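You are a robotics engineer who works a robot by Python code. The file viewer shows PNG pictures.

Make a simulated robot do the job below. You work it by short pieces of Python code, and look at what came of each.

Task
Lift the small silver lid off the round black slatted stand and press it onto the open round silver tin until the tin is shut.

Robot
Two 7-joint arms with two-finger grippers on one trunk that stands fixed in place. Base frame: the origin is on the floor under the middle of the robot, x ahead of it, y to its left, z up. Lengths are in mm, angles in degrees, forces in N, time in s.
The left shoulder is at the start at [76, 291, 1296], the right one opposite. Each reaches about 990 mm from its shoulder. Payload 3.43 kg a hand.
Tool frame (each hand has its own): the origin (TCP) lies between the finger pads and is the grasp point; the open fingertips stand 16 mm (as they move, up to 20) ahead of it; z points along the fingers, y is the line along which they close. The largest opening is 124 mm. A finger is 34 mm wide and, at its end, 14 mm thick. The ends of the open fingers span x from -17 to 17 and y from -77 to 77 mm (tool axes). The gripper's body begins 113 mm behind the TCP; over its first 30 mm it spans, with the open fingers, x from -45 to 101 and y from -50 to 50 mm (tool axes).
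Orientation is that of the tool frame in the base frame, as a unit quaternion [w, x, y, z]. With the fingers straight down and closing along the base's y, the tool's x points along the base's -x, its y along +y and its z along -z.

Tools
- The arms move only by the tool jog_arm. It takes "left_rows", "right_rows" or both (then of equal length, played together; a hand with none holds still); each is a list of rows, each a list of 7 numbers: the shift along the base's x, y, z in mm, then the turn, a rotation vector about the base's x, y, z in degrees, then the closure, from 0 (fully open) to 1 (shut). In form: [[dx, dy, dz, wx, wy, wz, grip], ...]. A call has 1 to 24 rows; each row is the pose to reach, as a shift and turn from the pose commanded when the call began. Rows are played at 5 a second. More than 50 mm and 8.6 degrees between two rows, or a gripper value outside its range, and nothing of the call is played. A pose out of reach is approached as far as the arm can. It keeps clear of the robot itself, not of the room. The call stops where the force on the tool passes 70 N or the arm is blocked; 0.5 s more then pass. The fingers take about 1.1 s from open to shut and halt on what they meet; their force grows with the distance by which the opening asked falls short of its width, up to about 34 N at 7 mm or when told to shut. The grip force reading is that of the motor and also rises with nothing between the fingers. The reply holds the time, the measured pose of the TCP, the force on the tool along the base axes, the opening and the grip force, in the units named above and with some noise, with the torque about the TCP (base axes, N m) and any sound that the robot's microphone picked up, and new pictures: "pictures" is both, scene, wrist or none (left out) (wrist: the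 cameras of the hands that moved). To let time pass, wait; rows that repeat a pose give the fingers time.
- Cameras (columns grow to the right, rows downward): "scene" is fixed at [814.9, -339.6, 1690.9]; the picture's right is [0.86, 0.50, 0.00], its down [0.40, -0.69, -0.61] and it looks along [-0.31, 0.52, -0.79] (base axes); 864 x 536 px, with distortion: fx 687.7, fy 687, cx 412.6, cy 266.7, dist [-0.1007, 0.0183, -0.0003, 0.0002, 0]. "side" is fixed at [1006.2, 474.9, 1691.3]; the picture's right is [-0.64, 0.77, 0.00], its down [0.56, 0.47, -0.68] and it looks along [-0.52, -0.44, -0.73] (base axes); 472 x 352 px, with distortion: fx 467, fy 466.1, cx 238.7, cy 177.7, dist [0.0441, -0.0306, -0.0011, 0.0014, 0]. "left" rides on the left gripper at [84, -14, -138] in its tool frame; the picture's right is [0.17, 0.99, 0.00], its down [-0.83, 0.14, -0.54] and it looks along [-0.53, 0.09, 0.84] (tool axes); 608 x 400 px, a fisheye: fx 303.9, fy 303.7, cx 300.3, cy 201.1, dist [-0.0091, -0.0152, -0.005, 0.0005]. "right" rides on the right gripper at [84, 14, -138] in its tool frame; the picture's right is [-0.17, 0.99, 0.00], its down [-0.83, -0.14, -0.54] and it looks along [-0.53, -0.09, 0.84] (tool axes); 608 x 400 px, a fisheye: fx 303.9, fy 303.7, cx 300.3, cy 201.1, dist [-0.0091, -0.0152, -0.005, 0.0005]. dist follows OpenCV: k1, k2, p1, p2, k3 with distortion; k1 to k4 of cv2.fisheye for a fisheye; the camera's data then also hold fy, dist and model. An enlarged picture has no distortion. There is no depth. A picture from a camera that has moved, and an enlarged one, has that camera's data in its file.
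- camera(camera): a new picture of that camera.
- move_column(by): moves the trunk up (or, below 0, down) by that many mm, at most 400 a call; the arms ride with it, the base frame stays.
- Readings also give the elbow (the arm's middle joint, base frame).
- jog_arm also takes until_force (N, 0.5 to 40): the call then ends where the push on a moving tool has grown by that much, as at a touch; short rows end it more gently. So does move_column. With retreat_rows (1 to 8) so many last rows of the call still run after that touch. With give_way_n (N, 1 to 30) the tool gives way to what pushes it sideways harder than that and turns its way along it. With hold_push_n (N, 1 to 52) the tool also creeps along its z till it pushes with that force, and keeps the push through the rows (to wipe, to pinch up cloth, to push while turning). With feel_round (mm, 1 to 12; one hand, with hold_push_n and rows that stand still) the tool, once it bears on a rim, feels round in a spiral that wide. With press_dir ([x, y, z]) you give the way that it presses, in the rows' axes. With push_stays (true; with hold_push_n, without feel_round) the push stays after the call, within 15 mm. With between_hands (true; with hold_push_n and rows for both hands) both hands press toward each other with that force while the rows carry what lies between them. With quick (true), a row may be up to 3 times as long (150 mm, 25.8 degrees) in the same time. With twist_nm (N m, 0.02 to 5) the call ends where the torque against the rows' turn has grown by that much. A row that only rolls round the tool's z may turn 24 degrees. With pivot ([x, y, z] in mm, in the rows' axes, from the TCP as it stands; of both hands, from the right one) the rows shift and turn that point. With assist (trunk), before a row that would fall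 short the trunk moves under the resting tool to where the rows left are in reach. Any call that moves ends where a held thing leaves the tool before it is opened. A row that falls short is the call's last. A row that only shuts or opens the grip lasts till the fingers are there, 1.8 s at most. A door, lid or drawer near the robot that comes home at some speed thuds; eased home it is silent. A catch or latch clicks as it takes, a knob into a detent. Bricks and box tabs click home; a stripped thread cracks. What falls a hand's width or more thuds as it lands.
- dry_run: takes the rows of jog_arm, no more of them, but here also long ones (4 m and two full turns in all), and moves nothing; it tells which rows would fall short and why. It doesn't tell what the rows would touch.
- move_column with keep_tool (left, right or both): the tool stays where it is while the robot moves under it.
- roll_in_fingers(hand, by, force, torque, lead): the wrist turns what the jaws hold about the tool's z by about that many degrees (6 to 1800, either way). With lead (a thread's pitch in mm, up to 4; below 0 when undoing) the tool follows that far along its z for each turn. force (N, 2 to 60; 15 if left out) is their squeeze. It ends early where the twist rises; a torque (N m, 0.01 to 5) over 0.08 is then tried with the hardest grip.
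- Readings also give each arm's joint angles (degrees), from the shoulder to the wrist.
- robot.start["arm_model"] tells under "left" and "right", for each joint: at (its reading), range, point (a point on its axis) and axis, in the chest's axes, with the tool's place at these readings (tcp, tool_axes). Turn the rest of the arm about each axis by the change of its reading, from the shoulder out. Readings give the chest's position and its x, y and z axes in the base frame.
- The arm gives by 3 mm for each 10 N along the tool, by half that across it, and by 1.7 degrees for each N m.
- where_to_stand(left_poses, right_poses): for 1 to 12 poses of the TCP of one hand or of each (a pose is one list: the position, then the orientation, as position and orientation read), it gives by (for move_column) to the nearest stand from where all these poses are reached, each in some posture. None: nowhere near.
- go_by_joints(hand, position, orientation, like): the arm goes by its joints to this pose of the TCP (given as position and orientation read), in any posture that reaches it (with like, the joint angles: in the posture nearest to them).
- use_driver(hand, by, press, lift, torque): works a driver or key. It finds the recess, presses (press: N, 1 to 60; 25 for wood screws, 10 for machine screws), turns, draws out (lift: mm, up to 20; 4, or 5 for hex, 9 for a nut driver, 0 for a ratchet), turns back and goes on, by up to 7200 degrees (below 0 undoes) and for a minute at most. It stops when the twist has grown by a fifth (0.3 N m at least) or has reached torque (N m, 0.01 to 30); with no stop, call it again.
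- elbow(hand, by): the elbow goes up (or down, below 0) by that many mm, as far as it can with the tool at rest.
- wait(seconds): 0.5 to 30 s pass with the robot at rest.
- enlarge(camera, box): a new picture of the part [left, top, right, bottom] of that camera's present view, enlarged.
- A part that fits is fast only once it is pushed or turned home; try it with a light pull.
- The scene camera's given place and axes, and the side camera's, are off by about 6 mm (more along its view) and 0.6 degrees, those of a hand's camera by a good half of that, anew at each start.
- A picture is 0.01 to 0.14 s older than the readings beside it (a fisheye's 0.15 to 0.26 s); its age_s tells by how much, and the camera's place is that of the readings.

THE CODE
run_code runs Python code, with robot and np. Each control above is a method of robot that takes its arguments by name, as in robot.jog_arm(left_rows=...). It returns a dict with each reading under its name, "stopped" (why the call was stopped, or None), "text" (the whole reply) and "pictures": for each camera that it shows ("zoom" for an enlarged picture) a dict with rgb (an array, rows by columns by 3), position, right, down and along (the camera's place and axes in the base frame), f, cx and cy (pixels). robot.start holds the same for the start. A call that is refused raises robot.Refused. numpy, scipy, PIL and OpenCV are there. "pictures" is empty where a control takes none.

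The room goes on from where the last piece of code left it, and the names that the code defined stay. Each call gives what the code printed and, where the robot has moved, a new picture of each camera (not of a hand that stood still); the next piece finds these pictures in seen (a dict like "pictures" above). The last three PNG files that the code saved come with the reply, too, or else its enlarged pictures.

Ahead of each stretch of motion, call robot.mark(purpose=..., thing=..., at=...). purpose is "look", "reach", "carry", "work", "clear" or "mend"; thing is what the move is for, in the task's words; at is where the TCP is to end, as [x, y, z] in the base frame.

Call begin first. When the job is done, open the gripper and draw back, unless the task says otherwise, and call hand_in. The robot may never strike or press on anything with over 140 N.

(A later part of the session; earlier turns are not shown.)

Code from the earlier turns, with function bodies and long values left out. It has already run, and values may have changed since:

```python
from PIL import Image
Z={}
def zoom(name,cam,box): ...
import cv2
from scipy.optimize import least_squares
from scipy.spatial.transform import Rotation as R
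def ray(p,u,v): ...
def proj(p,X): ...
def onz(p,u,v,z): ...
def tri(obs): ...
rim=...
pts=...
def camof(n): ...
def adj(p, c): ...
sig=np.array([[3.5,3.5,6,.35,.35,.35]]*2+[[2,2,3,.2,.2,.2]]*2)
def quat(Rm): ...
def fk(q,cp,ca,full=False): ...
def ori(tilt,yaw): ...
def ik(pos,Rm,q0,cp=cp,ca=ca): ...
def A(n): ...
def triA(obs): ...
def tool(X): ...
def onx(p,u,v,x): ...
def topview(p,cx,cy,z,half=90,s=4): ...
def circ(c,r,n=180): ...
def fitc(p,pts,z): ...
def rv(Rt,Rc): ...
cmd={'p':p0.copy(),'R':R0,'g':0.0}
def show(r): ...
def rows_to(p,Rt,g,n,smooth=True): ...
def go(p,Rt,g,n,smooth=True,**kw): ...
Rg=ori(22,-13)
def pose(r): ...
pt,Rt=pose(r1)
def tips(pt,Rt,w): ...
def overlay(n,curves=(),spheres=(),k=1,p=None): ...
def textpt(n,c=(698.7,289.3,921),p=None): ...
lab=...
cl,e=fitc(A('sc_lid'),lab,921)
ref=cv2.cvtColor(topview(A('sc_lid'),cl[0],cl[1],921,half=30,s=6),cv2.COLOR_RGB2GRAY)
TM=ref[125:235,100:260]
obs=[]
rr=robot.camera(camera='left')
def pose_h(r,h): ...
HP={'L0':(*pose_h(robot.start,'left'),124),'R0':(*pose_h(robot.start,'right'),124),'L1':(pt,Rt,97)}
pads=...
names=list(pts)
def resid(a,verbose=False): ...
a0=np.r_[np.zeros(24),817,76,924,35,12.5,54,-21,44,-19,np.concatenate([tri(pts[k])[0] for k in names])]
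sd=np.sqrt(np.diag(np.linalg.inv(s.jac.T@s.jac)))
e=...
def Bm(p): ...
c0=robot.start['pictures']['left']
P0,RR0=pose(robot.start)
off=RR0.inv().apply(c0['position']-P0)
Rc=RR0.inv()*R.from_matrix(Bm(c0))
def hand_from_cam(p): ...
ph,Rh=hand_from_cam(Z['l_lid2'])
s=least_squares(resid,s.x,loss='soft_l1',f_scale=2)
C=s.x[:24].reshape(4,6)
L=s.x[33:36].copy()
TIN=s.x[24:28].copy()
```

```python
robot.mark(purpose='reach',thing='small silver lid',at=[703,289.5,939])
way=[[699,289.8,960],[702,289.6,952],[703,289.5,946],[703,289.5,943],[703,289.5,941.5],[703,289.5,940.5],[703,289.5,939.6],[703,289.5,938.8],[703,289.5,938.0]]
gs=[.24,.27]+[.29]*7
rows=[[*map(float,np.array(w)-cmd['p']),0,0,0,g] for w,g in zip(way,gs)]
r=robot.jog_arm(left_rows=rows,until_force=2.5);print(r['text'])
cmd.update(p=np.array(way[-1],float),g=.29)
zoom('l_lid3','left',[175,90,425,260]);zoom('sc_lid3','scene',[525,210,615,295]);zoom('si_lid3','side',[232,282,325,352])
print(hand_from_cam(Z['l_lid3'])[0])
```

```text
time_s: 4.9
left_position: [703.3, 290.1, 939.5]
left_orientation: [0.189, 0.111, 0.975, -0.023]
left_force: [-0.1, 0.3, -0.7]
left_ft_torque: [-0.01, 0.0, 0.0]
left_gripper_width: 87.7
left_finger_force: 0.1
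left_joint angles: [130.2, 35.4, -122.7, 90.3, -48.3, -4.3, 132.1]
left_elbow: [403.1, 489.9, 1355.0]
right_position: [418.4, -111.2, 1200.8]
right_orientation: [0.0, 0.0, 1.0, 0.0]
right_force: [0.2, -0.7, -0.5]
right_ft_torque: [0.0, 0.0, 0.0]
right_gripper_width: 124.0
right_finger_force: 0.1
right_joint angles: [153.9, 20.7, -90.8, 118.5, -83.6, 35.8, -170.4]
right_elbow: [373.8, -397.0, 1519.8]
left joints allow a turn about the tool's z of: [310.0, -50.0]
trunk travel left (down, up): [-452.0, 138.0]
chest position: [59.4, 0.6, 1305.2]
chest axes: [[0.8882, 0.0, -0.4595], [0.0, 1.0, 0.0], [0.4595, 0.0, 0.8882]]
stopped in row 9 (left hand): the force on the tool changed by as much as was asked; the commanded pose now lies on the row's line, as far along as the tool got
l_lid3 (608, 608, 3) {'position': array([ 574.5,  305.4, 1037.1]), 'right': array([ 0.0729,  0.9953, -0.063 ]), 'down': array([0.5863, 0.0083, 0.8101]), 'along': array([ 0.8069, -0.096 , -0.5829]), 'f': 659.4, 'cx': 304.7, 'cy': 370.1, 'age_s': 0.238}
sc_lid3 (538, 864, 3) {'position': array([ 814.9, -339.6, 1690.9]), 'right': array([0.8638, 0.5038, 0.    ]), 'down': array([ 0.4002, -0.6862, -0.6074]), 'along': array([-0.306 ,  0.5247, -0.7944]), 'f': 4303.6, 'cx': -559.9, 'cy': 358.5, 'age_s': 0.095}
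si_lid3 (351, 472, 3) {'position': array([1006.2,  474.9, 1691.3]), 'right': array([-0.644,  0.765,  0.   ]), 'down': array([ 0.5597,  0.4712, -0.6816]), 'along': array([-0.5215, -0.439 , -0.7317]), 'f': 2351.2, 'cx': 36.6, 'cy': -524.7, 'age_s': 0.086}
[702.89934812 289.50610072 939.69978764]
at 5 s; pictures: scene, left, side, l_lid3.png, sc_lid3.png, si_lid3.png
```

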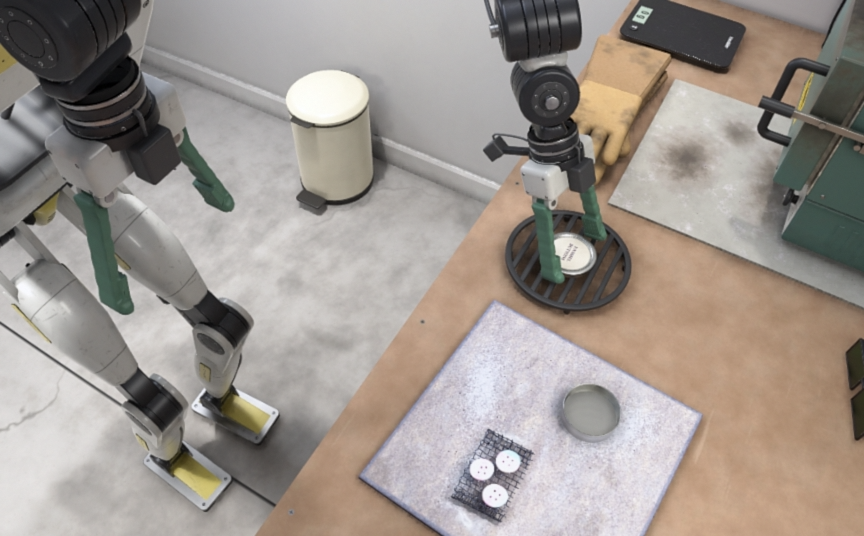

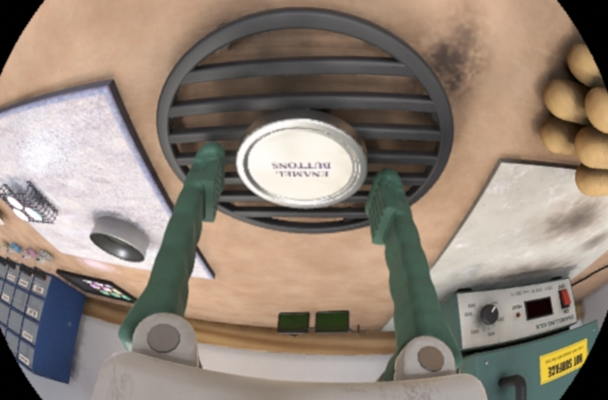

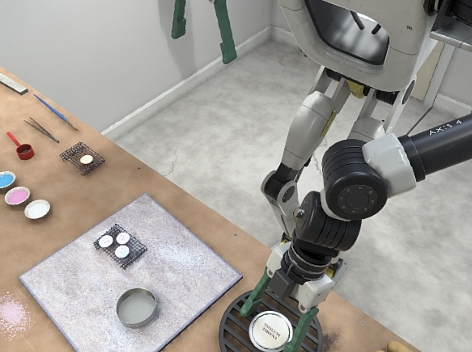

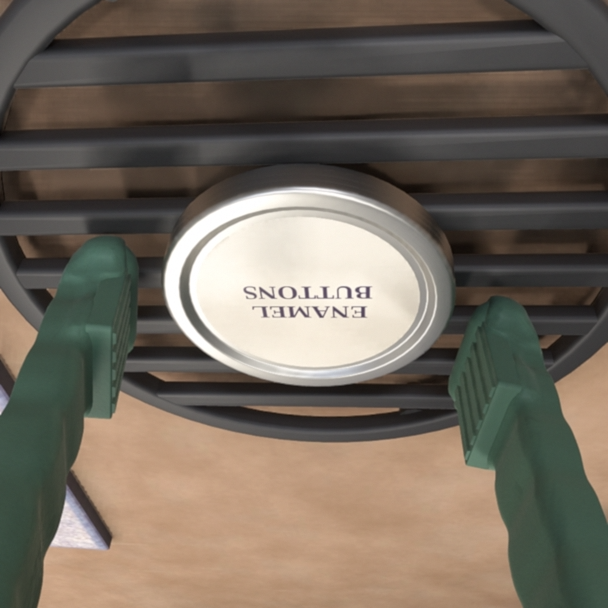

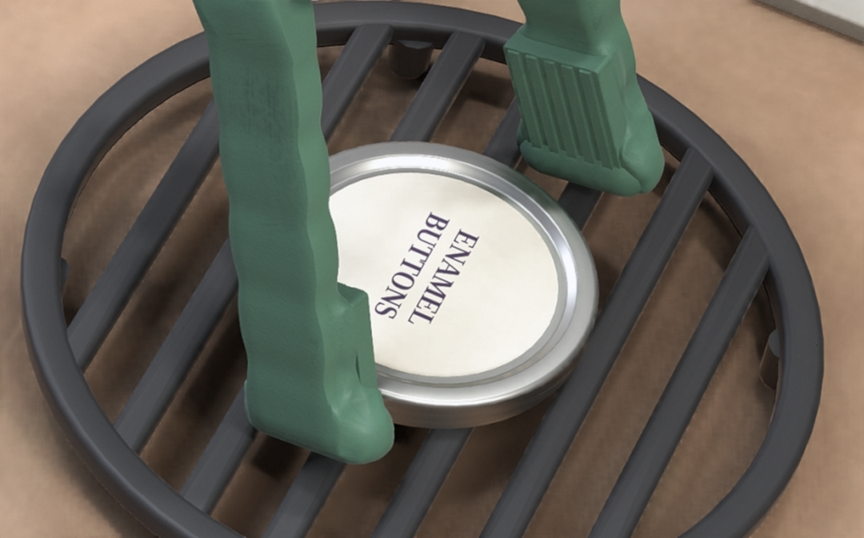

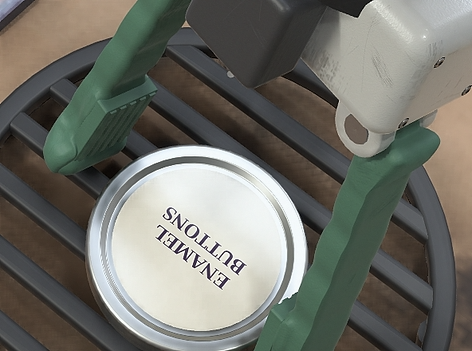

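```python
cmd['p']=np.array([703,289.5,939.2])
robot.mark(purpose='reach',thing='small silver lid',at=[703,289.5,939.7])
rows=[[0,0,.3,0,0,0,.34],[0,0,.5,0,0,0,.39],[0,0,.5,0,0,0,.44],[0,0,.5,0,0,0,.5]]
r=robot.jog_arm(left_rows=rows);show(r)
cmd['p'][2]+=.5;cmd['g']=.5
zoom('l_lid4','left',[175,90,425,260]);zoom('sc_lid4','scene',[525,210,615,295]);zoom('si_lid4','side',[232,282,325,352])
print(hand_from_cam(Z['l_lid4'])[0]);r4=r
for n in ['sc_lid','sc_lid4','si_lid','si_lid4','l_lid2','l_lid3','l_lid4']:print(n,textpt(n,L)[1:])
```

```text
{'stopped': None, 'time_s': 6.5, 'left_position': [703.2, 290.3, 939.9], 'left_orientation': [0.189, 0.111, 0.975, -0.022], 'left_force': [-0.3, -0.4, -0.2], 'left_mean force': [-0.36, 0.03, 0.06], 'left_ft_torque': [0.01, -0.01, -0.02], 'left_gripper_width': 77.2, 'left_finger_force': 32.7, 'left_joint angles': [130.2, 35.4, -122.7, 90.4, -48.4, -4.4, 132.1], 'left_elbow': [401.2, 489.9, 1352.2], "left joints allow a turn about the tool's z of": [310.0, -50.0], 'chest position': [59.4, 0.6, 1305.2]}
l_lid4 (608, 608, 3) {'position': array([ 574.3,  305.5, 1037.5]), 'right': array([ 0.0727,  0.9954, -0.062 ]), 'down': array([0.5861, 0.0077, 0.8102]), 'along': array([ 0.807 , -0.0952, -0.5829]), 'f': 659.4, 'cx': 304.7, 'cy': 370.1, 'age_s': 0.24}
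sc_lid4 (538, 864, 3) {'position': array([ 814.9, -339.6, 1690.9]), 'right': array([0.8638, 0.5038, 0.    ]), 'down': array([ 0.4002, -0.6862, -0.6074]), 'along': array([-0.306 ,  0.5247, -0.7944]), 'f': 4303.6, 'cx': -559.9, 'cy': 358.5, 'age_s': 0.097}
si_lid4 (351, 472, 3) {'position': array([1006.2,  474.9, 1691.3]), 'right': array([-0.644,  0.765,  0.   ]), 'down': array([ 0.5597,  0.4712, -0.6816]), 'along': array([-0.5215, -0.439 , -0.7317]), 'f': 2351.2, 'cx': 36.6, 'cy': -524.7, 'age_s': 0.087}
[702.71991456 289.73412929 940.10609431]
sc_lid (0.979056715965271, array([699.87149563, 290.51796988, 925.28931187]))
sc_lid4 (0.8867371678352356, array([699.70482896, 290.85130321, 925.28931187]))
si_lid (0.9366089701652527, array([700.03816229, 290.51796988, 925.28931187]))
si_lid4 (0.9497469067573547, array([700.03816229, 290.68463655, 925.28931187]))
l_lid2 (0.9470385313034058, array([700.03816229, 289.68463655, 925.28931187]))
l_lid3 (0.9636733531951904, array([699.70482896, 290.18463655, 925.28931187]))
l_lid4 (0.9726943969726562, array([699.53816229, 290.35130321, 925.28931187]))
at 7 s; pictures: scene, left, side, l_lid4.png, sc_lid4.png, si_lid4.png
```

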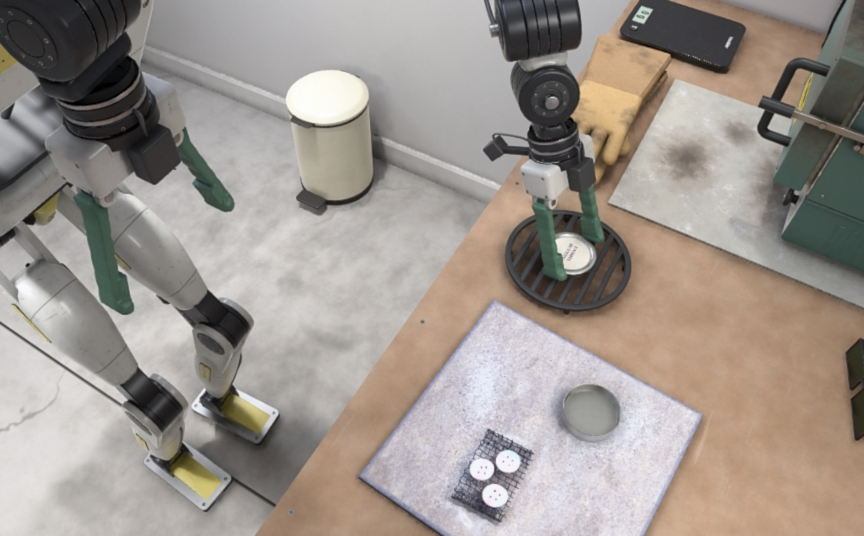

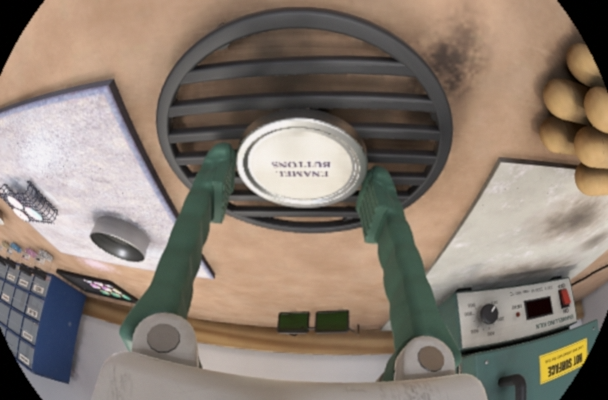

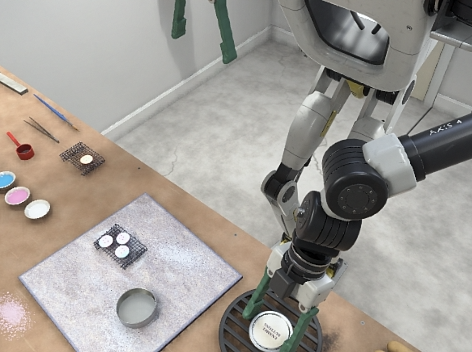

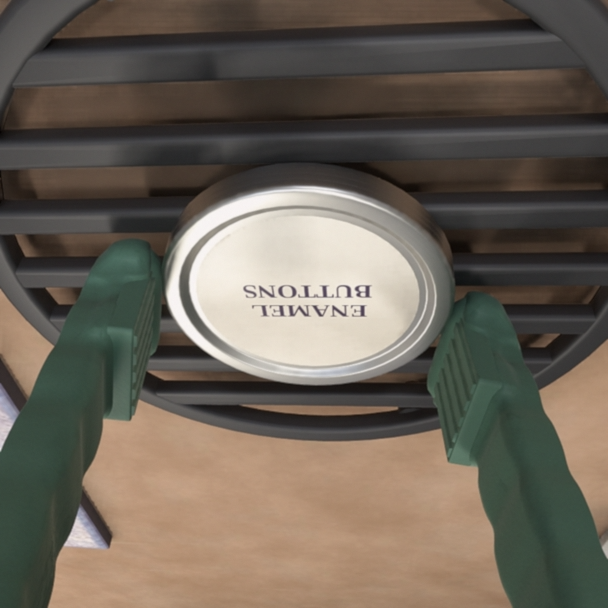

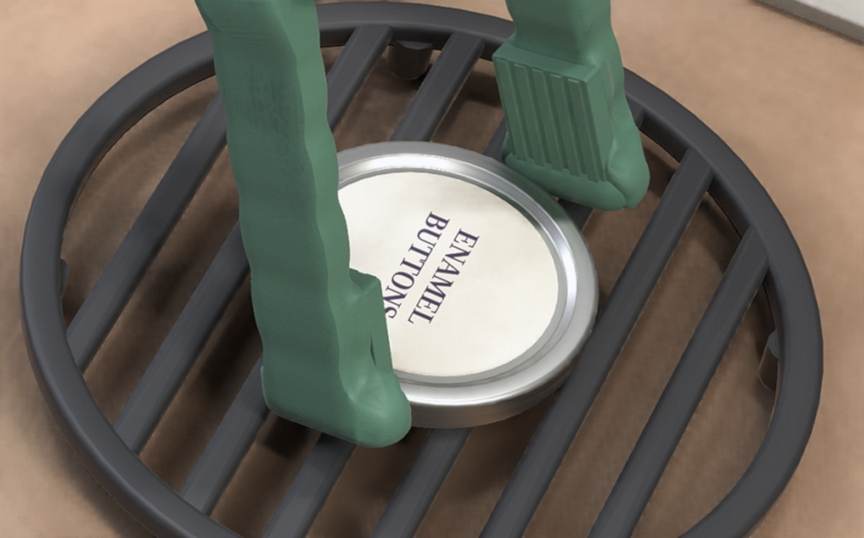

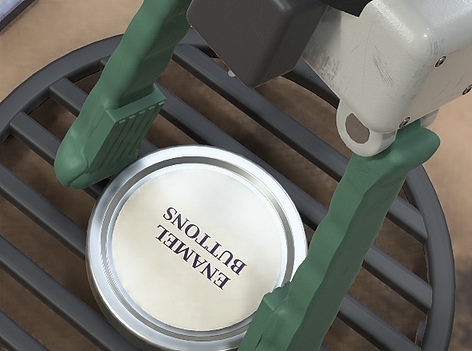

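```python
robot.mark(purpose='carry',thing='small silver lid',at=[820.5,77.4,952])
r=go([704,288,962],Rg,.5,4);show(r)
zoom('l_lid5','left',[175,90,425,260]);zoom('sc_lid5','scene',[525,200,615,285])
```

```text
{'stopped': None, 'time_s': 7.7, 'left_position': [704.1, 288.5, 963.0], 'left_orientation': [0.189, 0.111, 0.975, -0.022], 'left_force': [0.9, 0.3, 0.1], 'left_ft_torque': [0.03, 0.0, 0.02], 'left_gripper_width': 77.2, 'left_finger_force': 32.7, 'left_joint angles': [132.1, 35.7, -121.5, 91.0, -50.7, -3.2, 132.5], 'left_elbow': [398.4, 493.7, 1363.1], "left joints allow a turn about the tool's z of": [310.0, -40.0], 'chest position': [59.5, 0.6, 1305.2]}
l_lid5 (608, 608, 3) {'position': array([ 573.4,  303.8, 1059.8]), 'right': array([ 0.0723,  0.9954, -0.0637]), 'down': array([0.5867, 0.0093, 0.8097]), 'along': array([ 0.8065, -0.0959, -0.5833]), 'f': 659.4, 'cx': 304.7, 'cy': 370.1, 'age_s': 0.228}
sc_lid5 (538, 864, 3) {'position': array([ 814.9, -339.6, 1690.9]), 'right': array([0.8638, 0.5038, 0.    ]), 'down': array([ 0.4002, -0.6862, -0.6074]), 'along': array([-0.306 ,  0.5247, -0.7944]), 'f': 4303.6, 'cx': -560.3, 'cy': 421.7, 'age_s': 0.085}
at 8 s; pictures: scene, left, side, l_lid5.png, sc_lid5.png
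```

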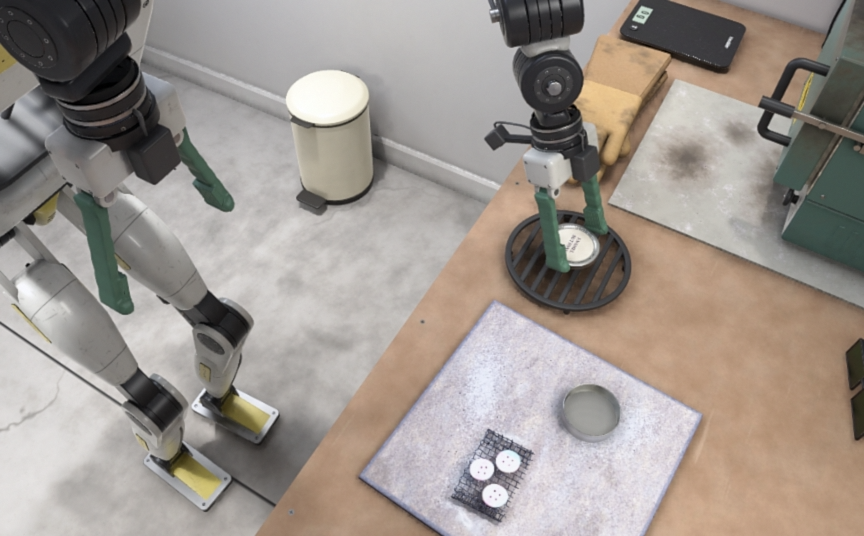

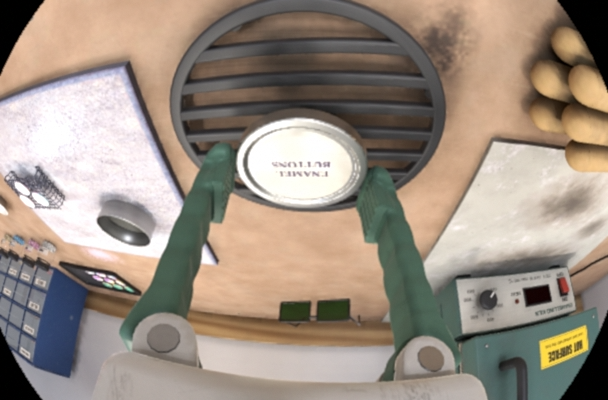

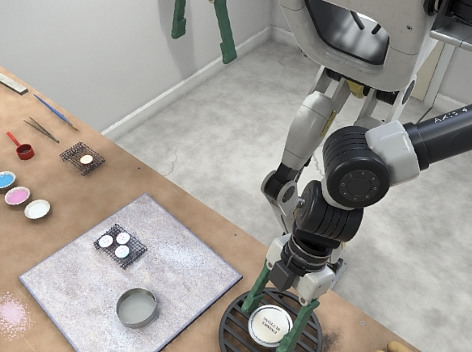

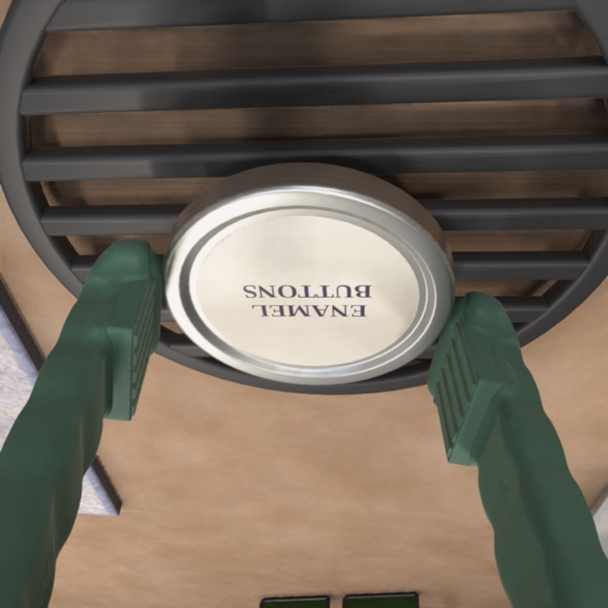

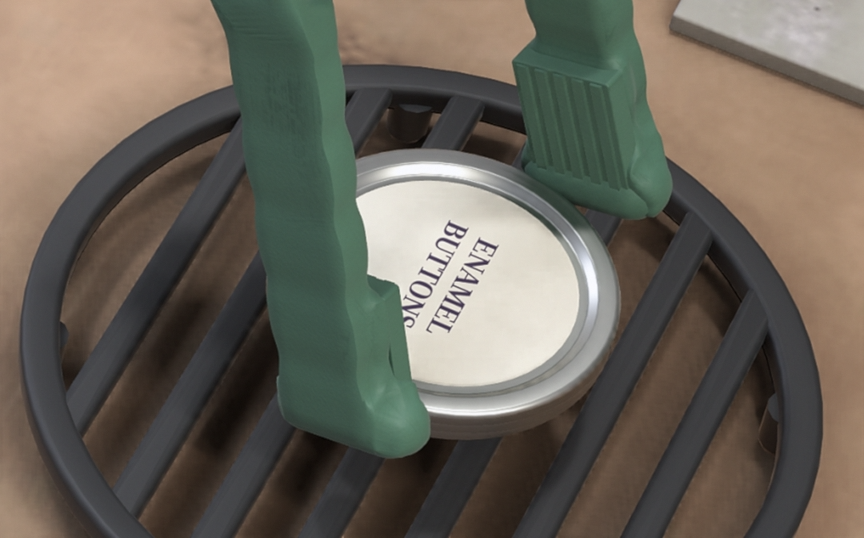

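```python
Rp=ori(22,-22)
tgt=np.array([820.5,77.4,963])
rows=rows_to(tgt,Rp,.5,13)
for i,row in enumerate(rows):row[2]+=float(18*np.sin(np.pi*(i+1)/13))
d=robot.dry_run(left_rows=rows)['text'];print(d)
if 'every row' in d:
    robot.mark(purpose='carry',thing='small silver lid',at=[820.5,77.4,952])
    r=robot.jog_arm(left_rows=rows);show(r);cmd.update(p=tgt.copy(),R=Rp);r6=r
    zoom('l_6','left',[205,60,400,225]);zoom('sc_6','scene',[548,362,638,447]);zoom('si_6','side',[98,268,178,335])
    print(hand_from_cam(Z['l_6'])[0],rv(pose(r)[1],Rp))
```

```text
every row is in reach
{'stopped': None, 'time_s': 10.7, 'left_position': [820.1, 76.8, 965.3], 'left_orientation': [0.187, 0.186, 0.964, -0.036], 'left_force': [-0.5, -1.0, 0.3], 'left_ft_torque': [-0.02, -0.01, 0.01], 'left_gripper_width': 77.2, 'left_finger_force': 32.8, 'left_joint angles': [122.6, -2.2, -121.8, 40.7, -51.1, 17.1, 122.0], 'left_elbow': [458.3, 248.8, 1317.0], "left joints allow a turn about the tool's z of": [310.0, -230.0], 'chest position': [57.7, 0.2, 1308.0]}
l_6 (608, 608, 3) {'position': array([ 694.6,  114.1, 1061.2]), 'right': array([ 0.2235,  0.9726, -0.0648]), 'down': array([ 0.5798, -0.0793,  0.8109]), 'along': array([ 0.7835, -0.2188, -0.5816]), 'f': 840.1, 'cx': 296.3, 'cy': 490.1, 'age_s': 0.231}
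sc_6 (538, 864, 3) {'position': array([ 814.9, -339.6, 1690.9]), 'right': array([0.8638, 0.5038, 0.    ]), 'down': array([ 0.4002, -0.6862, -0.6074]), 'along': array([-0.306 ,  0.5247, -0.7944]), 'f': 4211.5, 'cx': -687.6, 'cy': -588.1, 'age_s': 0.088}
si_6 (351, 472, 3) {'position': array([1006.2,  474.9, 1691.3]), 'right': array([-0.644,  0.765,  0.   ]), 'down': array([ 0.5597,  0.4712, -0.6816]), 'along': array([-0.5215, -0.439 , -0.7317]), 'f': 2450.5, 'cx': 762.8, 'cy': -473.2, 'age_s': 0.078}
[819.19496333  78.66130495 964.00944487] [0.02529634 0.03892426 0.16014872]
at 11 s; pictures: scene, left, side, l_6.png, sc_6.png, si_6.png
```

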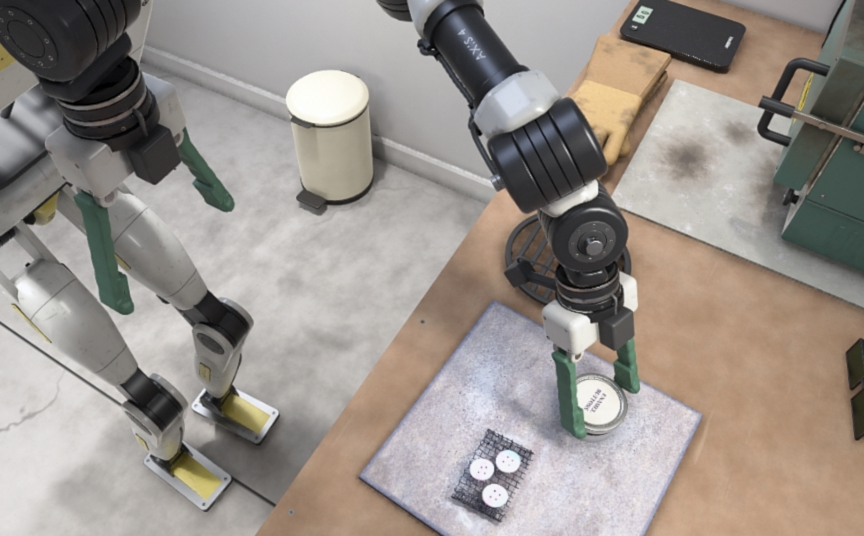

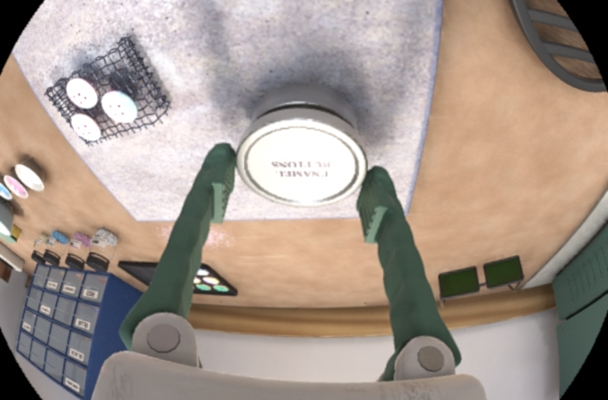

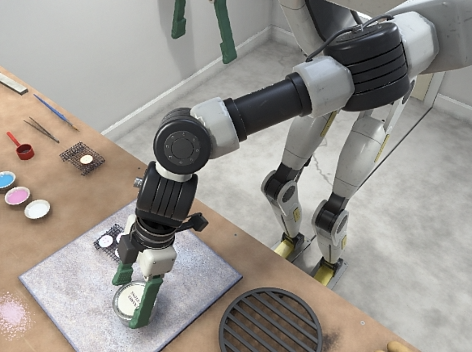

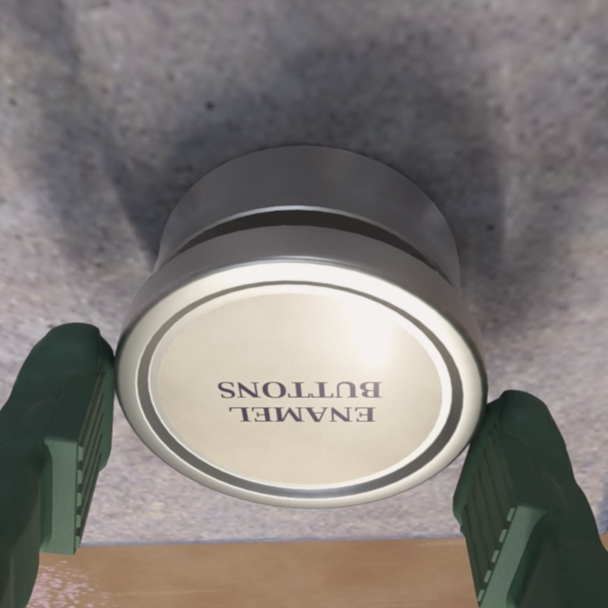

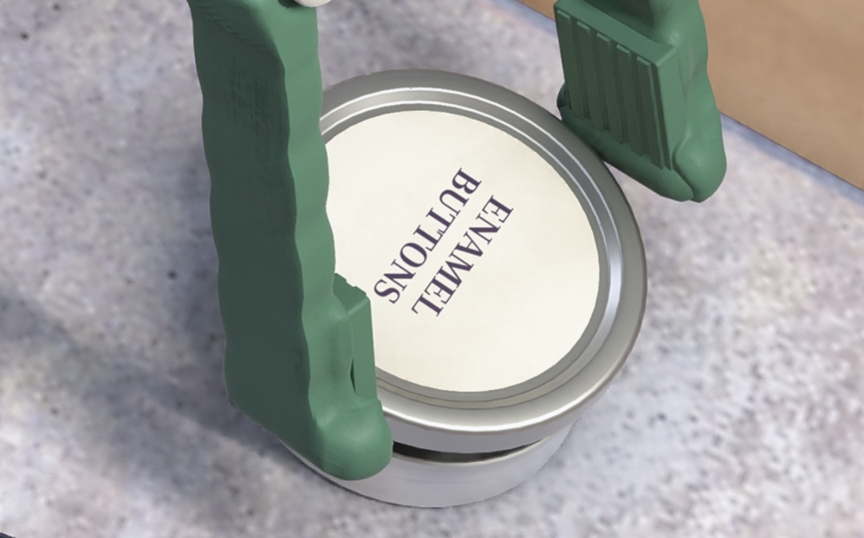

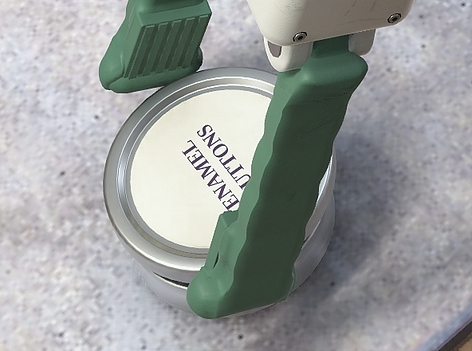

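```python
zoom('l_lid6','left',[175,90,425,260])
a=Z['l_lid4']['rgb'][140:410,140:480];b=Z['l_lid6']['rgb'][140:410,140:480];c=Z['l_lid5']['rgb'][140:410,140:480]
for nm,im in [('a',a),('b',b)]:
    Image.fromarray(cv2.resize(im,None,fx=4,fy=4,interpolation=cv2.INTER_CUBIC)).save(nm+'.png')
g=lambda x:cv2.cvtColor(x,cv2.COLOR_RGB2GRAY)
Image.fromarray(cv2.resize(np.dstack([g(a),g(b),g(b)]),None,fx=4,fy=4,interpolation=cv2.INTER_CUBIC)).save('c.png')
```

```text
l_lid6 (608, 608, 3) {'position': array([ 694.6,  114.1, 1061.2]), 'right': array([ 0.2235,  0.9726, -0.0648]), 'down': array([ 0.5798, -0.0793,  0.8109]), 'along': array([ 0.7835, -0.2188, -0.5816]), 'f': 659.4, 'cx': 304.7, 'cy': 370.1, 'age_s': 0.231}
at 11 s; pictures: a.png, b.png, c.png
```

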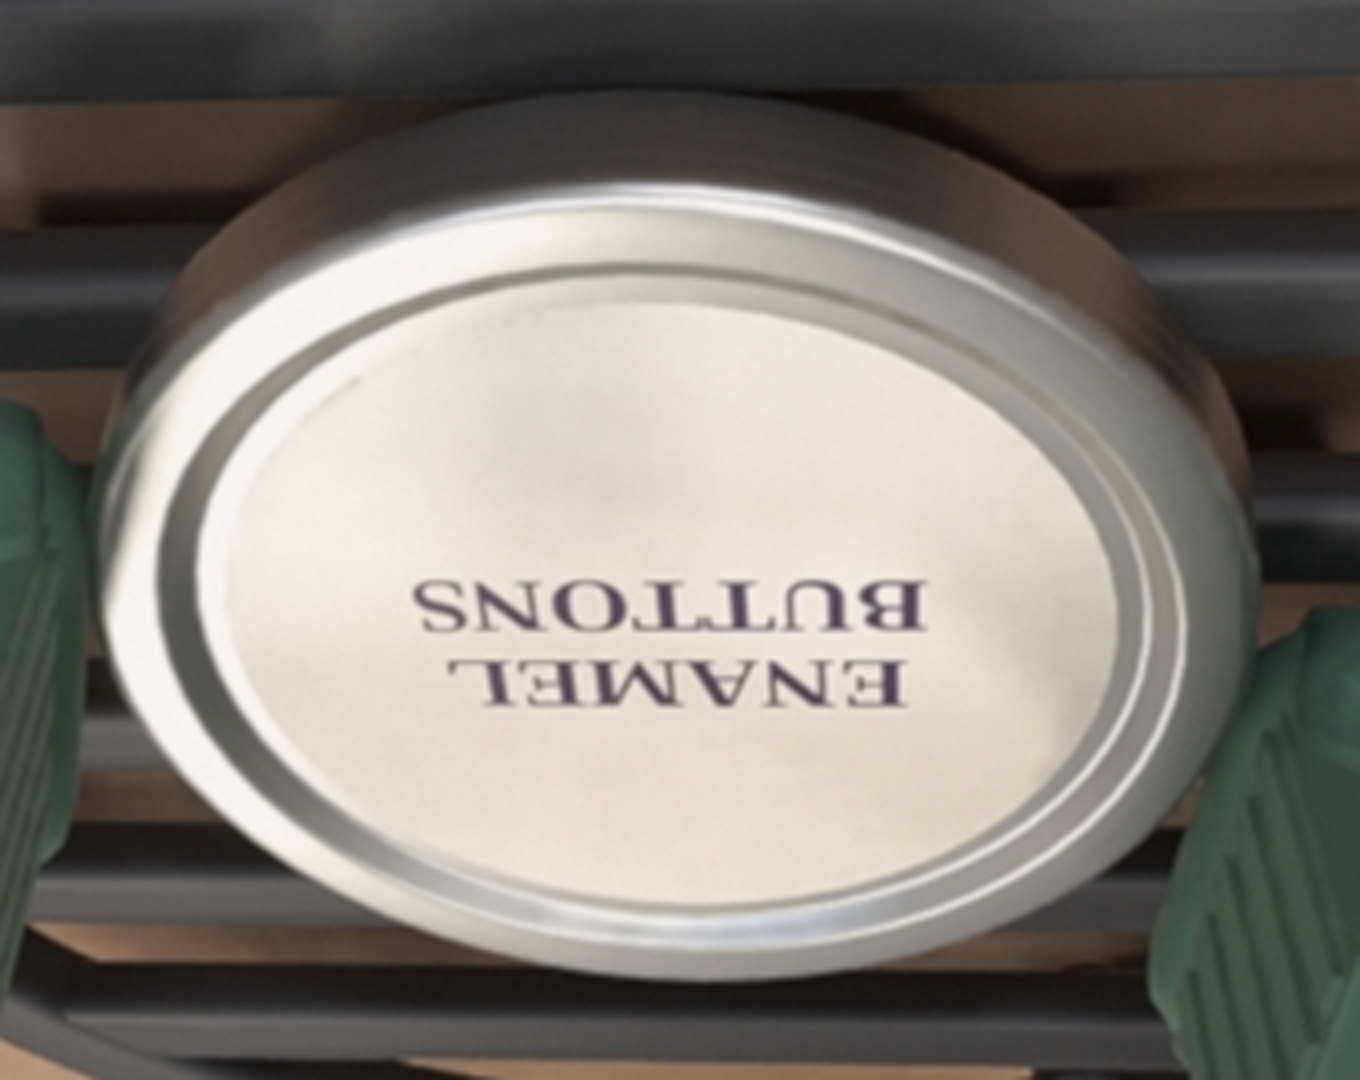

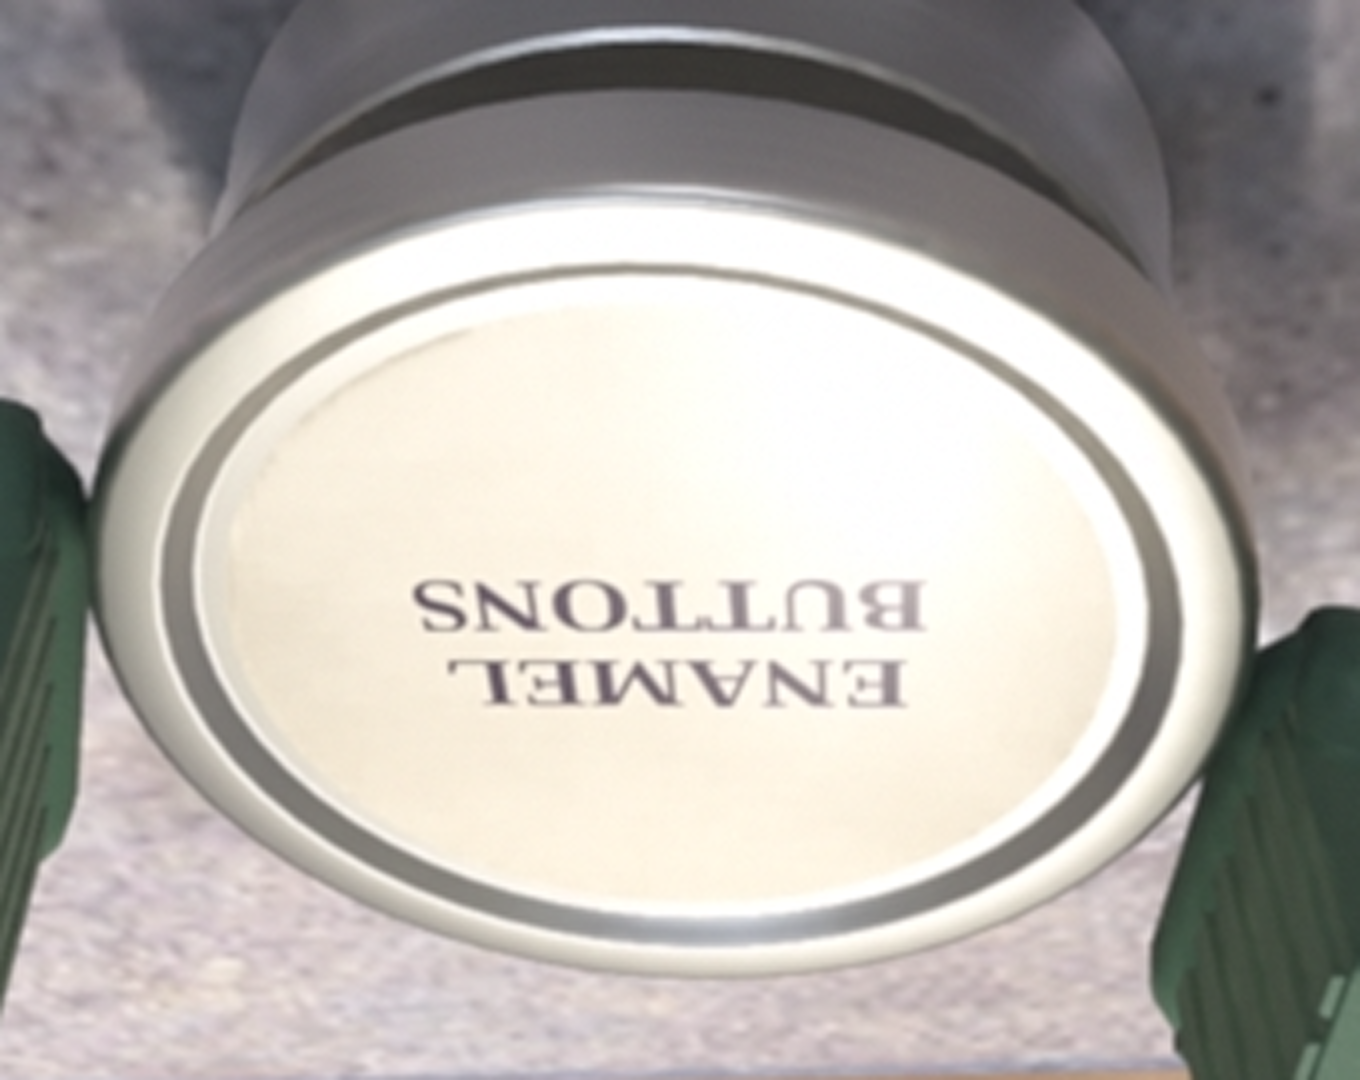

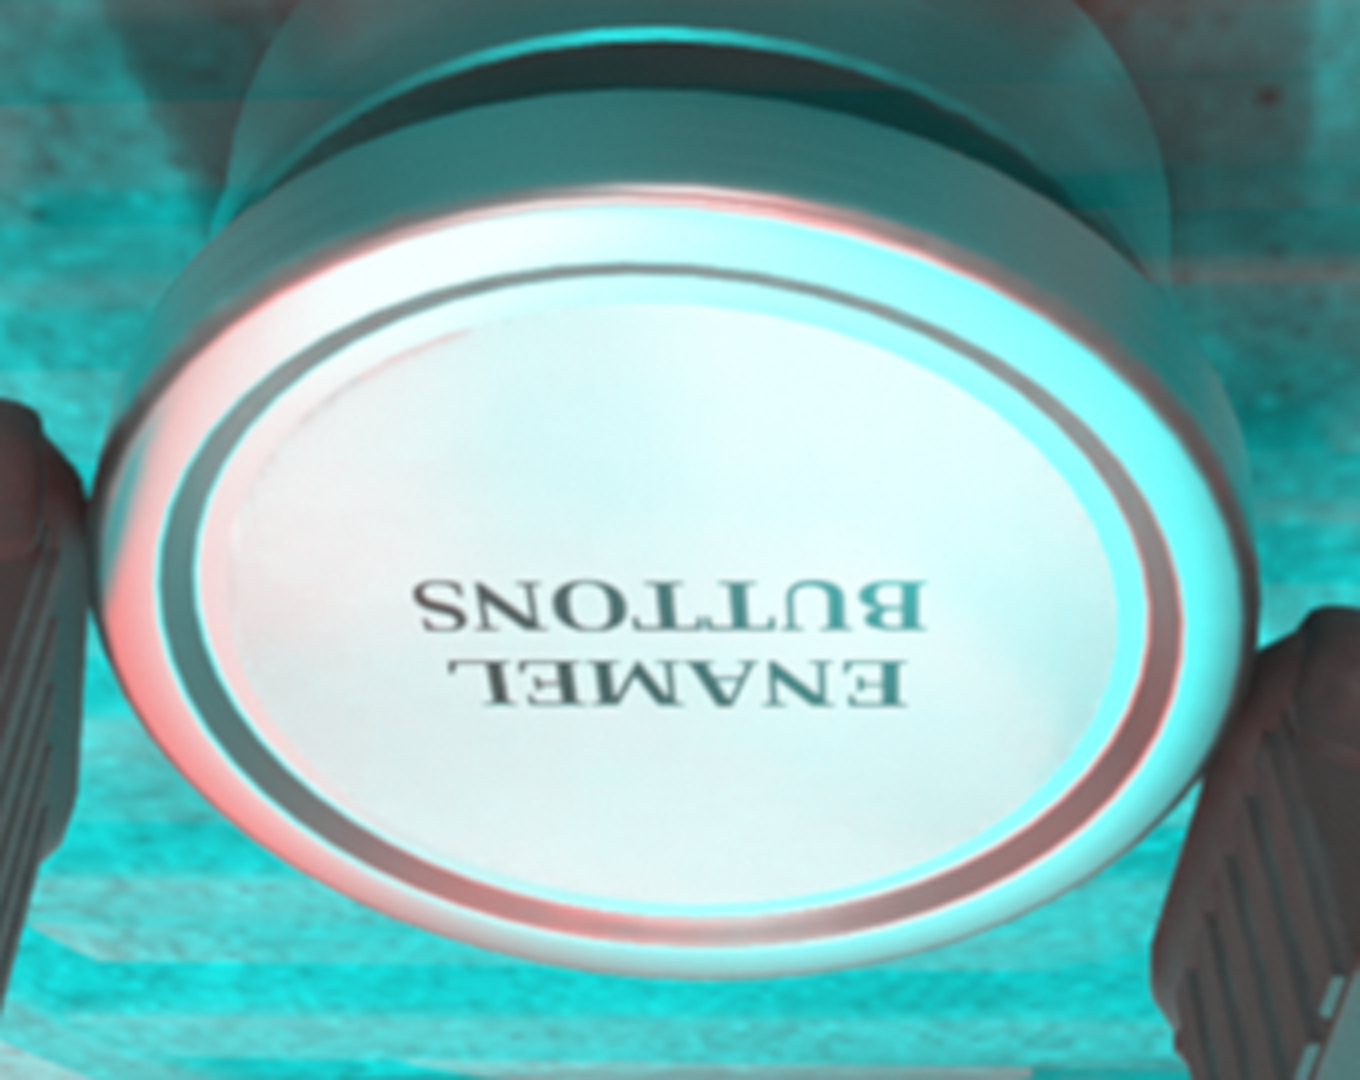

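```python
def topview2(p,c,yaw,half=30,s=6):
    n=int(2*half*s);g=(np.arange(n)-n/2)/s
    D=np.stack([-g[:,None]+0*g[None,:],-g[None,:]+0*g[:,None],np.zeros((n,n))],-1).reshape(-1,3)
    X=R.from_euler('z',yaw,degrees=True).apply(D)+c
    uv=proj(p,X).reshape(n,n,2).astype(np.float32)
    return cv2.remap(p['rgb'],uv[...,0],uv[...,1],cv2.INTER_LINEAR)
def textpt2(n,c,yaw,refn,box):
    ref=g(topview2(A(refn),L,0));y0,y1,x0,x1=box
    tv=g(topview2(A(n),c,yaw));m=cv2.matchTemplate(tv,ref[y0:y1,x0:x1],cv2.TM_CCOEFF_NORMED);_,mx,_,loc=cv2.minMaxLoc(m)
    X=c+R.from_euler('z',yaw,degrees=True).apply([-(loc[1]-y0)/6,-(loc[0]-x0)/6,0])
    return (n,*proj(A(n),X)[0]),round(mx,2),X.round(2)
c=np.array([817,79.5,949.3])
o1=textpt2('sc_6',c,-9,'sc_lid',(125,235,90,250));o2=textpt2('si_6',c,-9,'si_lid',(135,225,150,290));o3=textpt2('l_lid6',c,-9,'l_lid4',(125,235,90,270))
print(o1,o2,o3,sep='\n');print(triA([o1[0],o2[0]]),triA([o1[0],o2[0],o3[0]]))
wr=[(140+u/4-.4,140+v/4-.4) for u,v in [(270,176),(350,113),(450,62),(560,34),(670,26),(780,36),(880,66),(980,118),(1060,180)]]
for z in [928.3,929.3,930.3]:print(z,fitc(A('l_lid6'),wr,z),fitc(A('sc_tin'),rim['sc_tin'],z),fitc(A('si_tin'),rim['si_tin'],z))
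ims=[]
for n in ['sc_tin','si_tin','l_6']:
    tv=topview2(A(n),TIN[:3],0,half=42,s=8)
    for t in np.linspace(0,2*np.pi,72):cv2.circle(tv,(int(16*(336+8*TIN[3]*np.cos(t))),int(16*(336+8*TIN[3]*np.sin(t)))),14,(255,0,0),-1,cv2.LINE_AA,4)
    Image.fromarray(tv).save('t_'+n+'.png')
```

```text
(('sc_6', np.float64(443.85228815498897), np.float64(249.37307622845105)), 0.97, array([817.2 ,  78.62, 949.3 ]))
(('si_6', np.float64(217.83760655299784), np.float64(165.9297189382052)), 0.97, array([817.14,  79.31, 949.3 ]))
(('l_lid6', np.float64(306.526058891334), np.float64(301.77447471569775)), 0.96, array([816.37,  79.77, 949.3 ]))
(array([817.0707413 ,  78.97714118, 948.75865226]), [0.1, 0.1]) (array([817.09645621,  79.20418082, 948.64483521]), [0.2, 0.3, 0.4])
928.3 (array([817.19,  78.9 ,  34.02]), np.float64(0.11)) (array([817.64,  79.65,  34.84]), np.float64(0.21)) (array([817.07,  78.42,  34.92]), np.float64(0.33))
929.3 (array([816.26,  79.17,  33.77]), np.float64(0.11)) (array([817.63,  79.1 ,  34.8 ]), np.float64(0.21)) (array([817.32,  78.94,  34.88]), np.float64(0.33))
930.3 (array([815.33,  79.43,  33.52]), np.float64(0.11)) (array([817.63,  78.55,  34.75]), np.float64(0.21)) (array([817.58,  79.46,  34.83]), np.float64(0.33))
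at 11 s; pictures: t_sc_tin.png, t_si_tin.png, t_l_6.png
```

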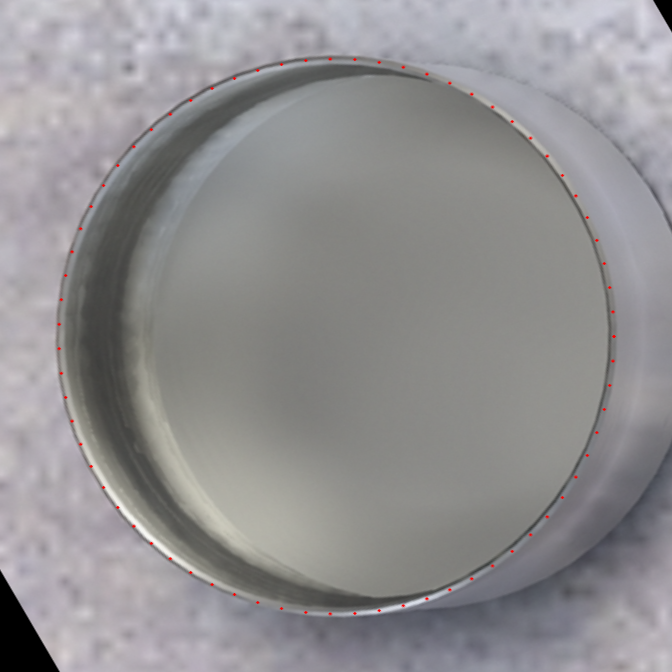

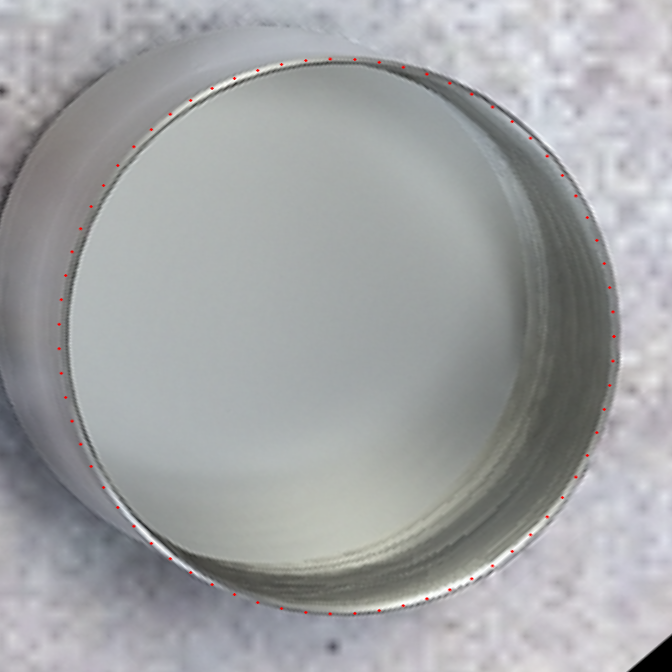

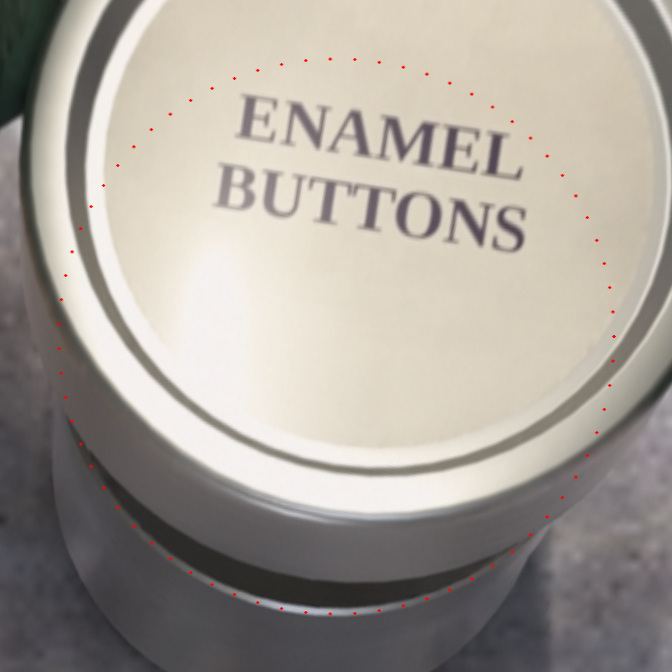

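```python
robot.mark(purpose='carry',thing='small silver lid',at=[820.8,77.1,946])
zs=[959,955.5,953,951.5,950.3,949.1,947.9,946.7,945.5,944.3,943.1,942]
rows=[[.3,-.3,float(z-963),0,0,0,.5] for z in zs]
r=robot.jog_arm(left_rows=rows,until_force=4);print(r['text']);r7=r
def lidpos(tag,c):
    zoom_q('l_'+tag,'left',[175,90,425,260]);zoom_q('sc_'+tag,'scene',[548,368,638,453]);zoom_q('si_'+tag,'side',[98,273,178,340])
    c=np.array(c,float)
    o1=textpt2('sc_'+tag,c,-9,'sc_lid',(125,235,90,250));o2=textpt2('si_'+tag,c,-9,'si_lid',(135,225,150,290));o3=textpt2('l_'+tag,c,-9,'l_lid4',(125,235,90,270))
    print(o1[1:],o2[1:],o3);print('label',triA([o1[0],o2[0]]),'hand',hand_from_cam(Z['l_'+tag])[0])
def zoom_q(name,cam,box):
    p=robot.enlarge(camera=cam,box=box)['pictures']['zoom'];Z[name]=p;Image.fromarray(p['rgb']).save(name+'.png')
lidpos('7',[817.4,78.8,r['left_position'][2]-15])
```

```text
time_s: 13.3
left_position: [820.6, 77.5, 948.5]
left_orientation: [0.187, 0.185, 0.964, -0.037]
left_force: [-0.1, 0.0, 0.7]
left_ft_torque: [0.05, -0.01, 0.0]
left_gripper_width: 77.2
left_finger_force: 31.8
left_joint angles: [120.9, -2.8, -121.9, 39.1, -50.4, 16.7, 121.4]
left_elbow: [458.9, 247.1, 1306.7]
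right_position: [418.3, -111.1, 1200.8]
right_orientation: [0.0, 0.0, 1.0, 0.0]
right_force: [0.2, 0.8, -0.8]
right_ft_torque: [0.03, 0.02, -0.02]
right_gripper_width: 124.0
right_finger_force: 0.0
right_joint angles: [153.5, 20.7, -90.9, 118.6, -83.5, 35.5, -170.3]
right_elbow: [373.0, -395.5, 1517.1]
left joints allow a turn about the tool's z of: [310.0, -220.0]
trunk travel left (down, up): [-454.0, 137.0]
chest position: [57.6, 0.2, 1308.0]
chest axes: [[0.8894, 0.0, -0.4571], [0.0, 1.0, 0.0], [0.4571, 0.0, 0.8894]]
stopped in row 11 (left hand): the force on the tool changed by as much as was asked; the commanded pose now lies on the row's line, as far along as the tool got
(0.97, array([817.41,  77.79, 933.5 ])) (0.96, array([817.35,  78.47, 933.5 ])) (('l_7', np.float64(305.9443027881187), np.float64(301.5325073790801)), 0.96, array([816.26,  77.97, 933.5 ]))
label (array([817.27946251,  78.13727126, 932.94885188]), [0.1, 0.1]) hand [818.93278359  77.05707829 948.47580697]
at 13 s; pictures: scene, left, side, l_7.png, sc_7.png, si_7.png
```

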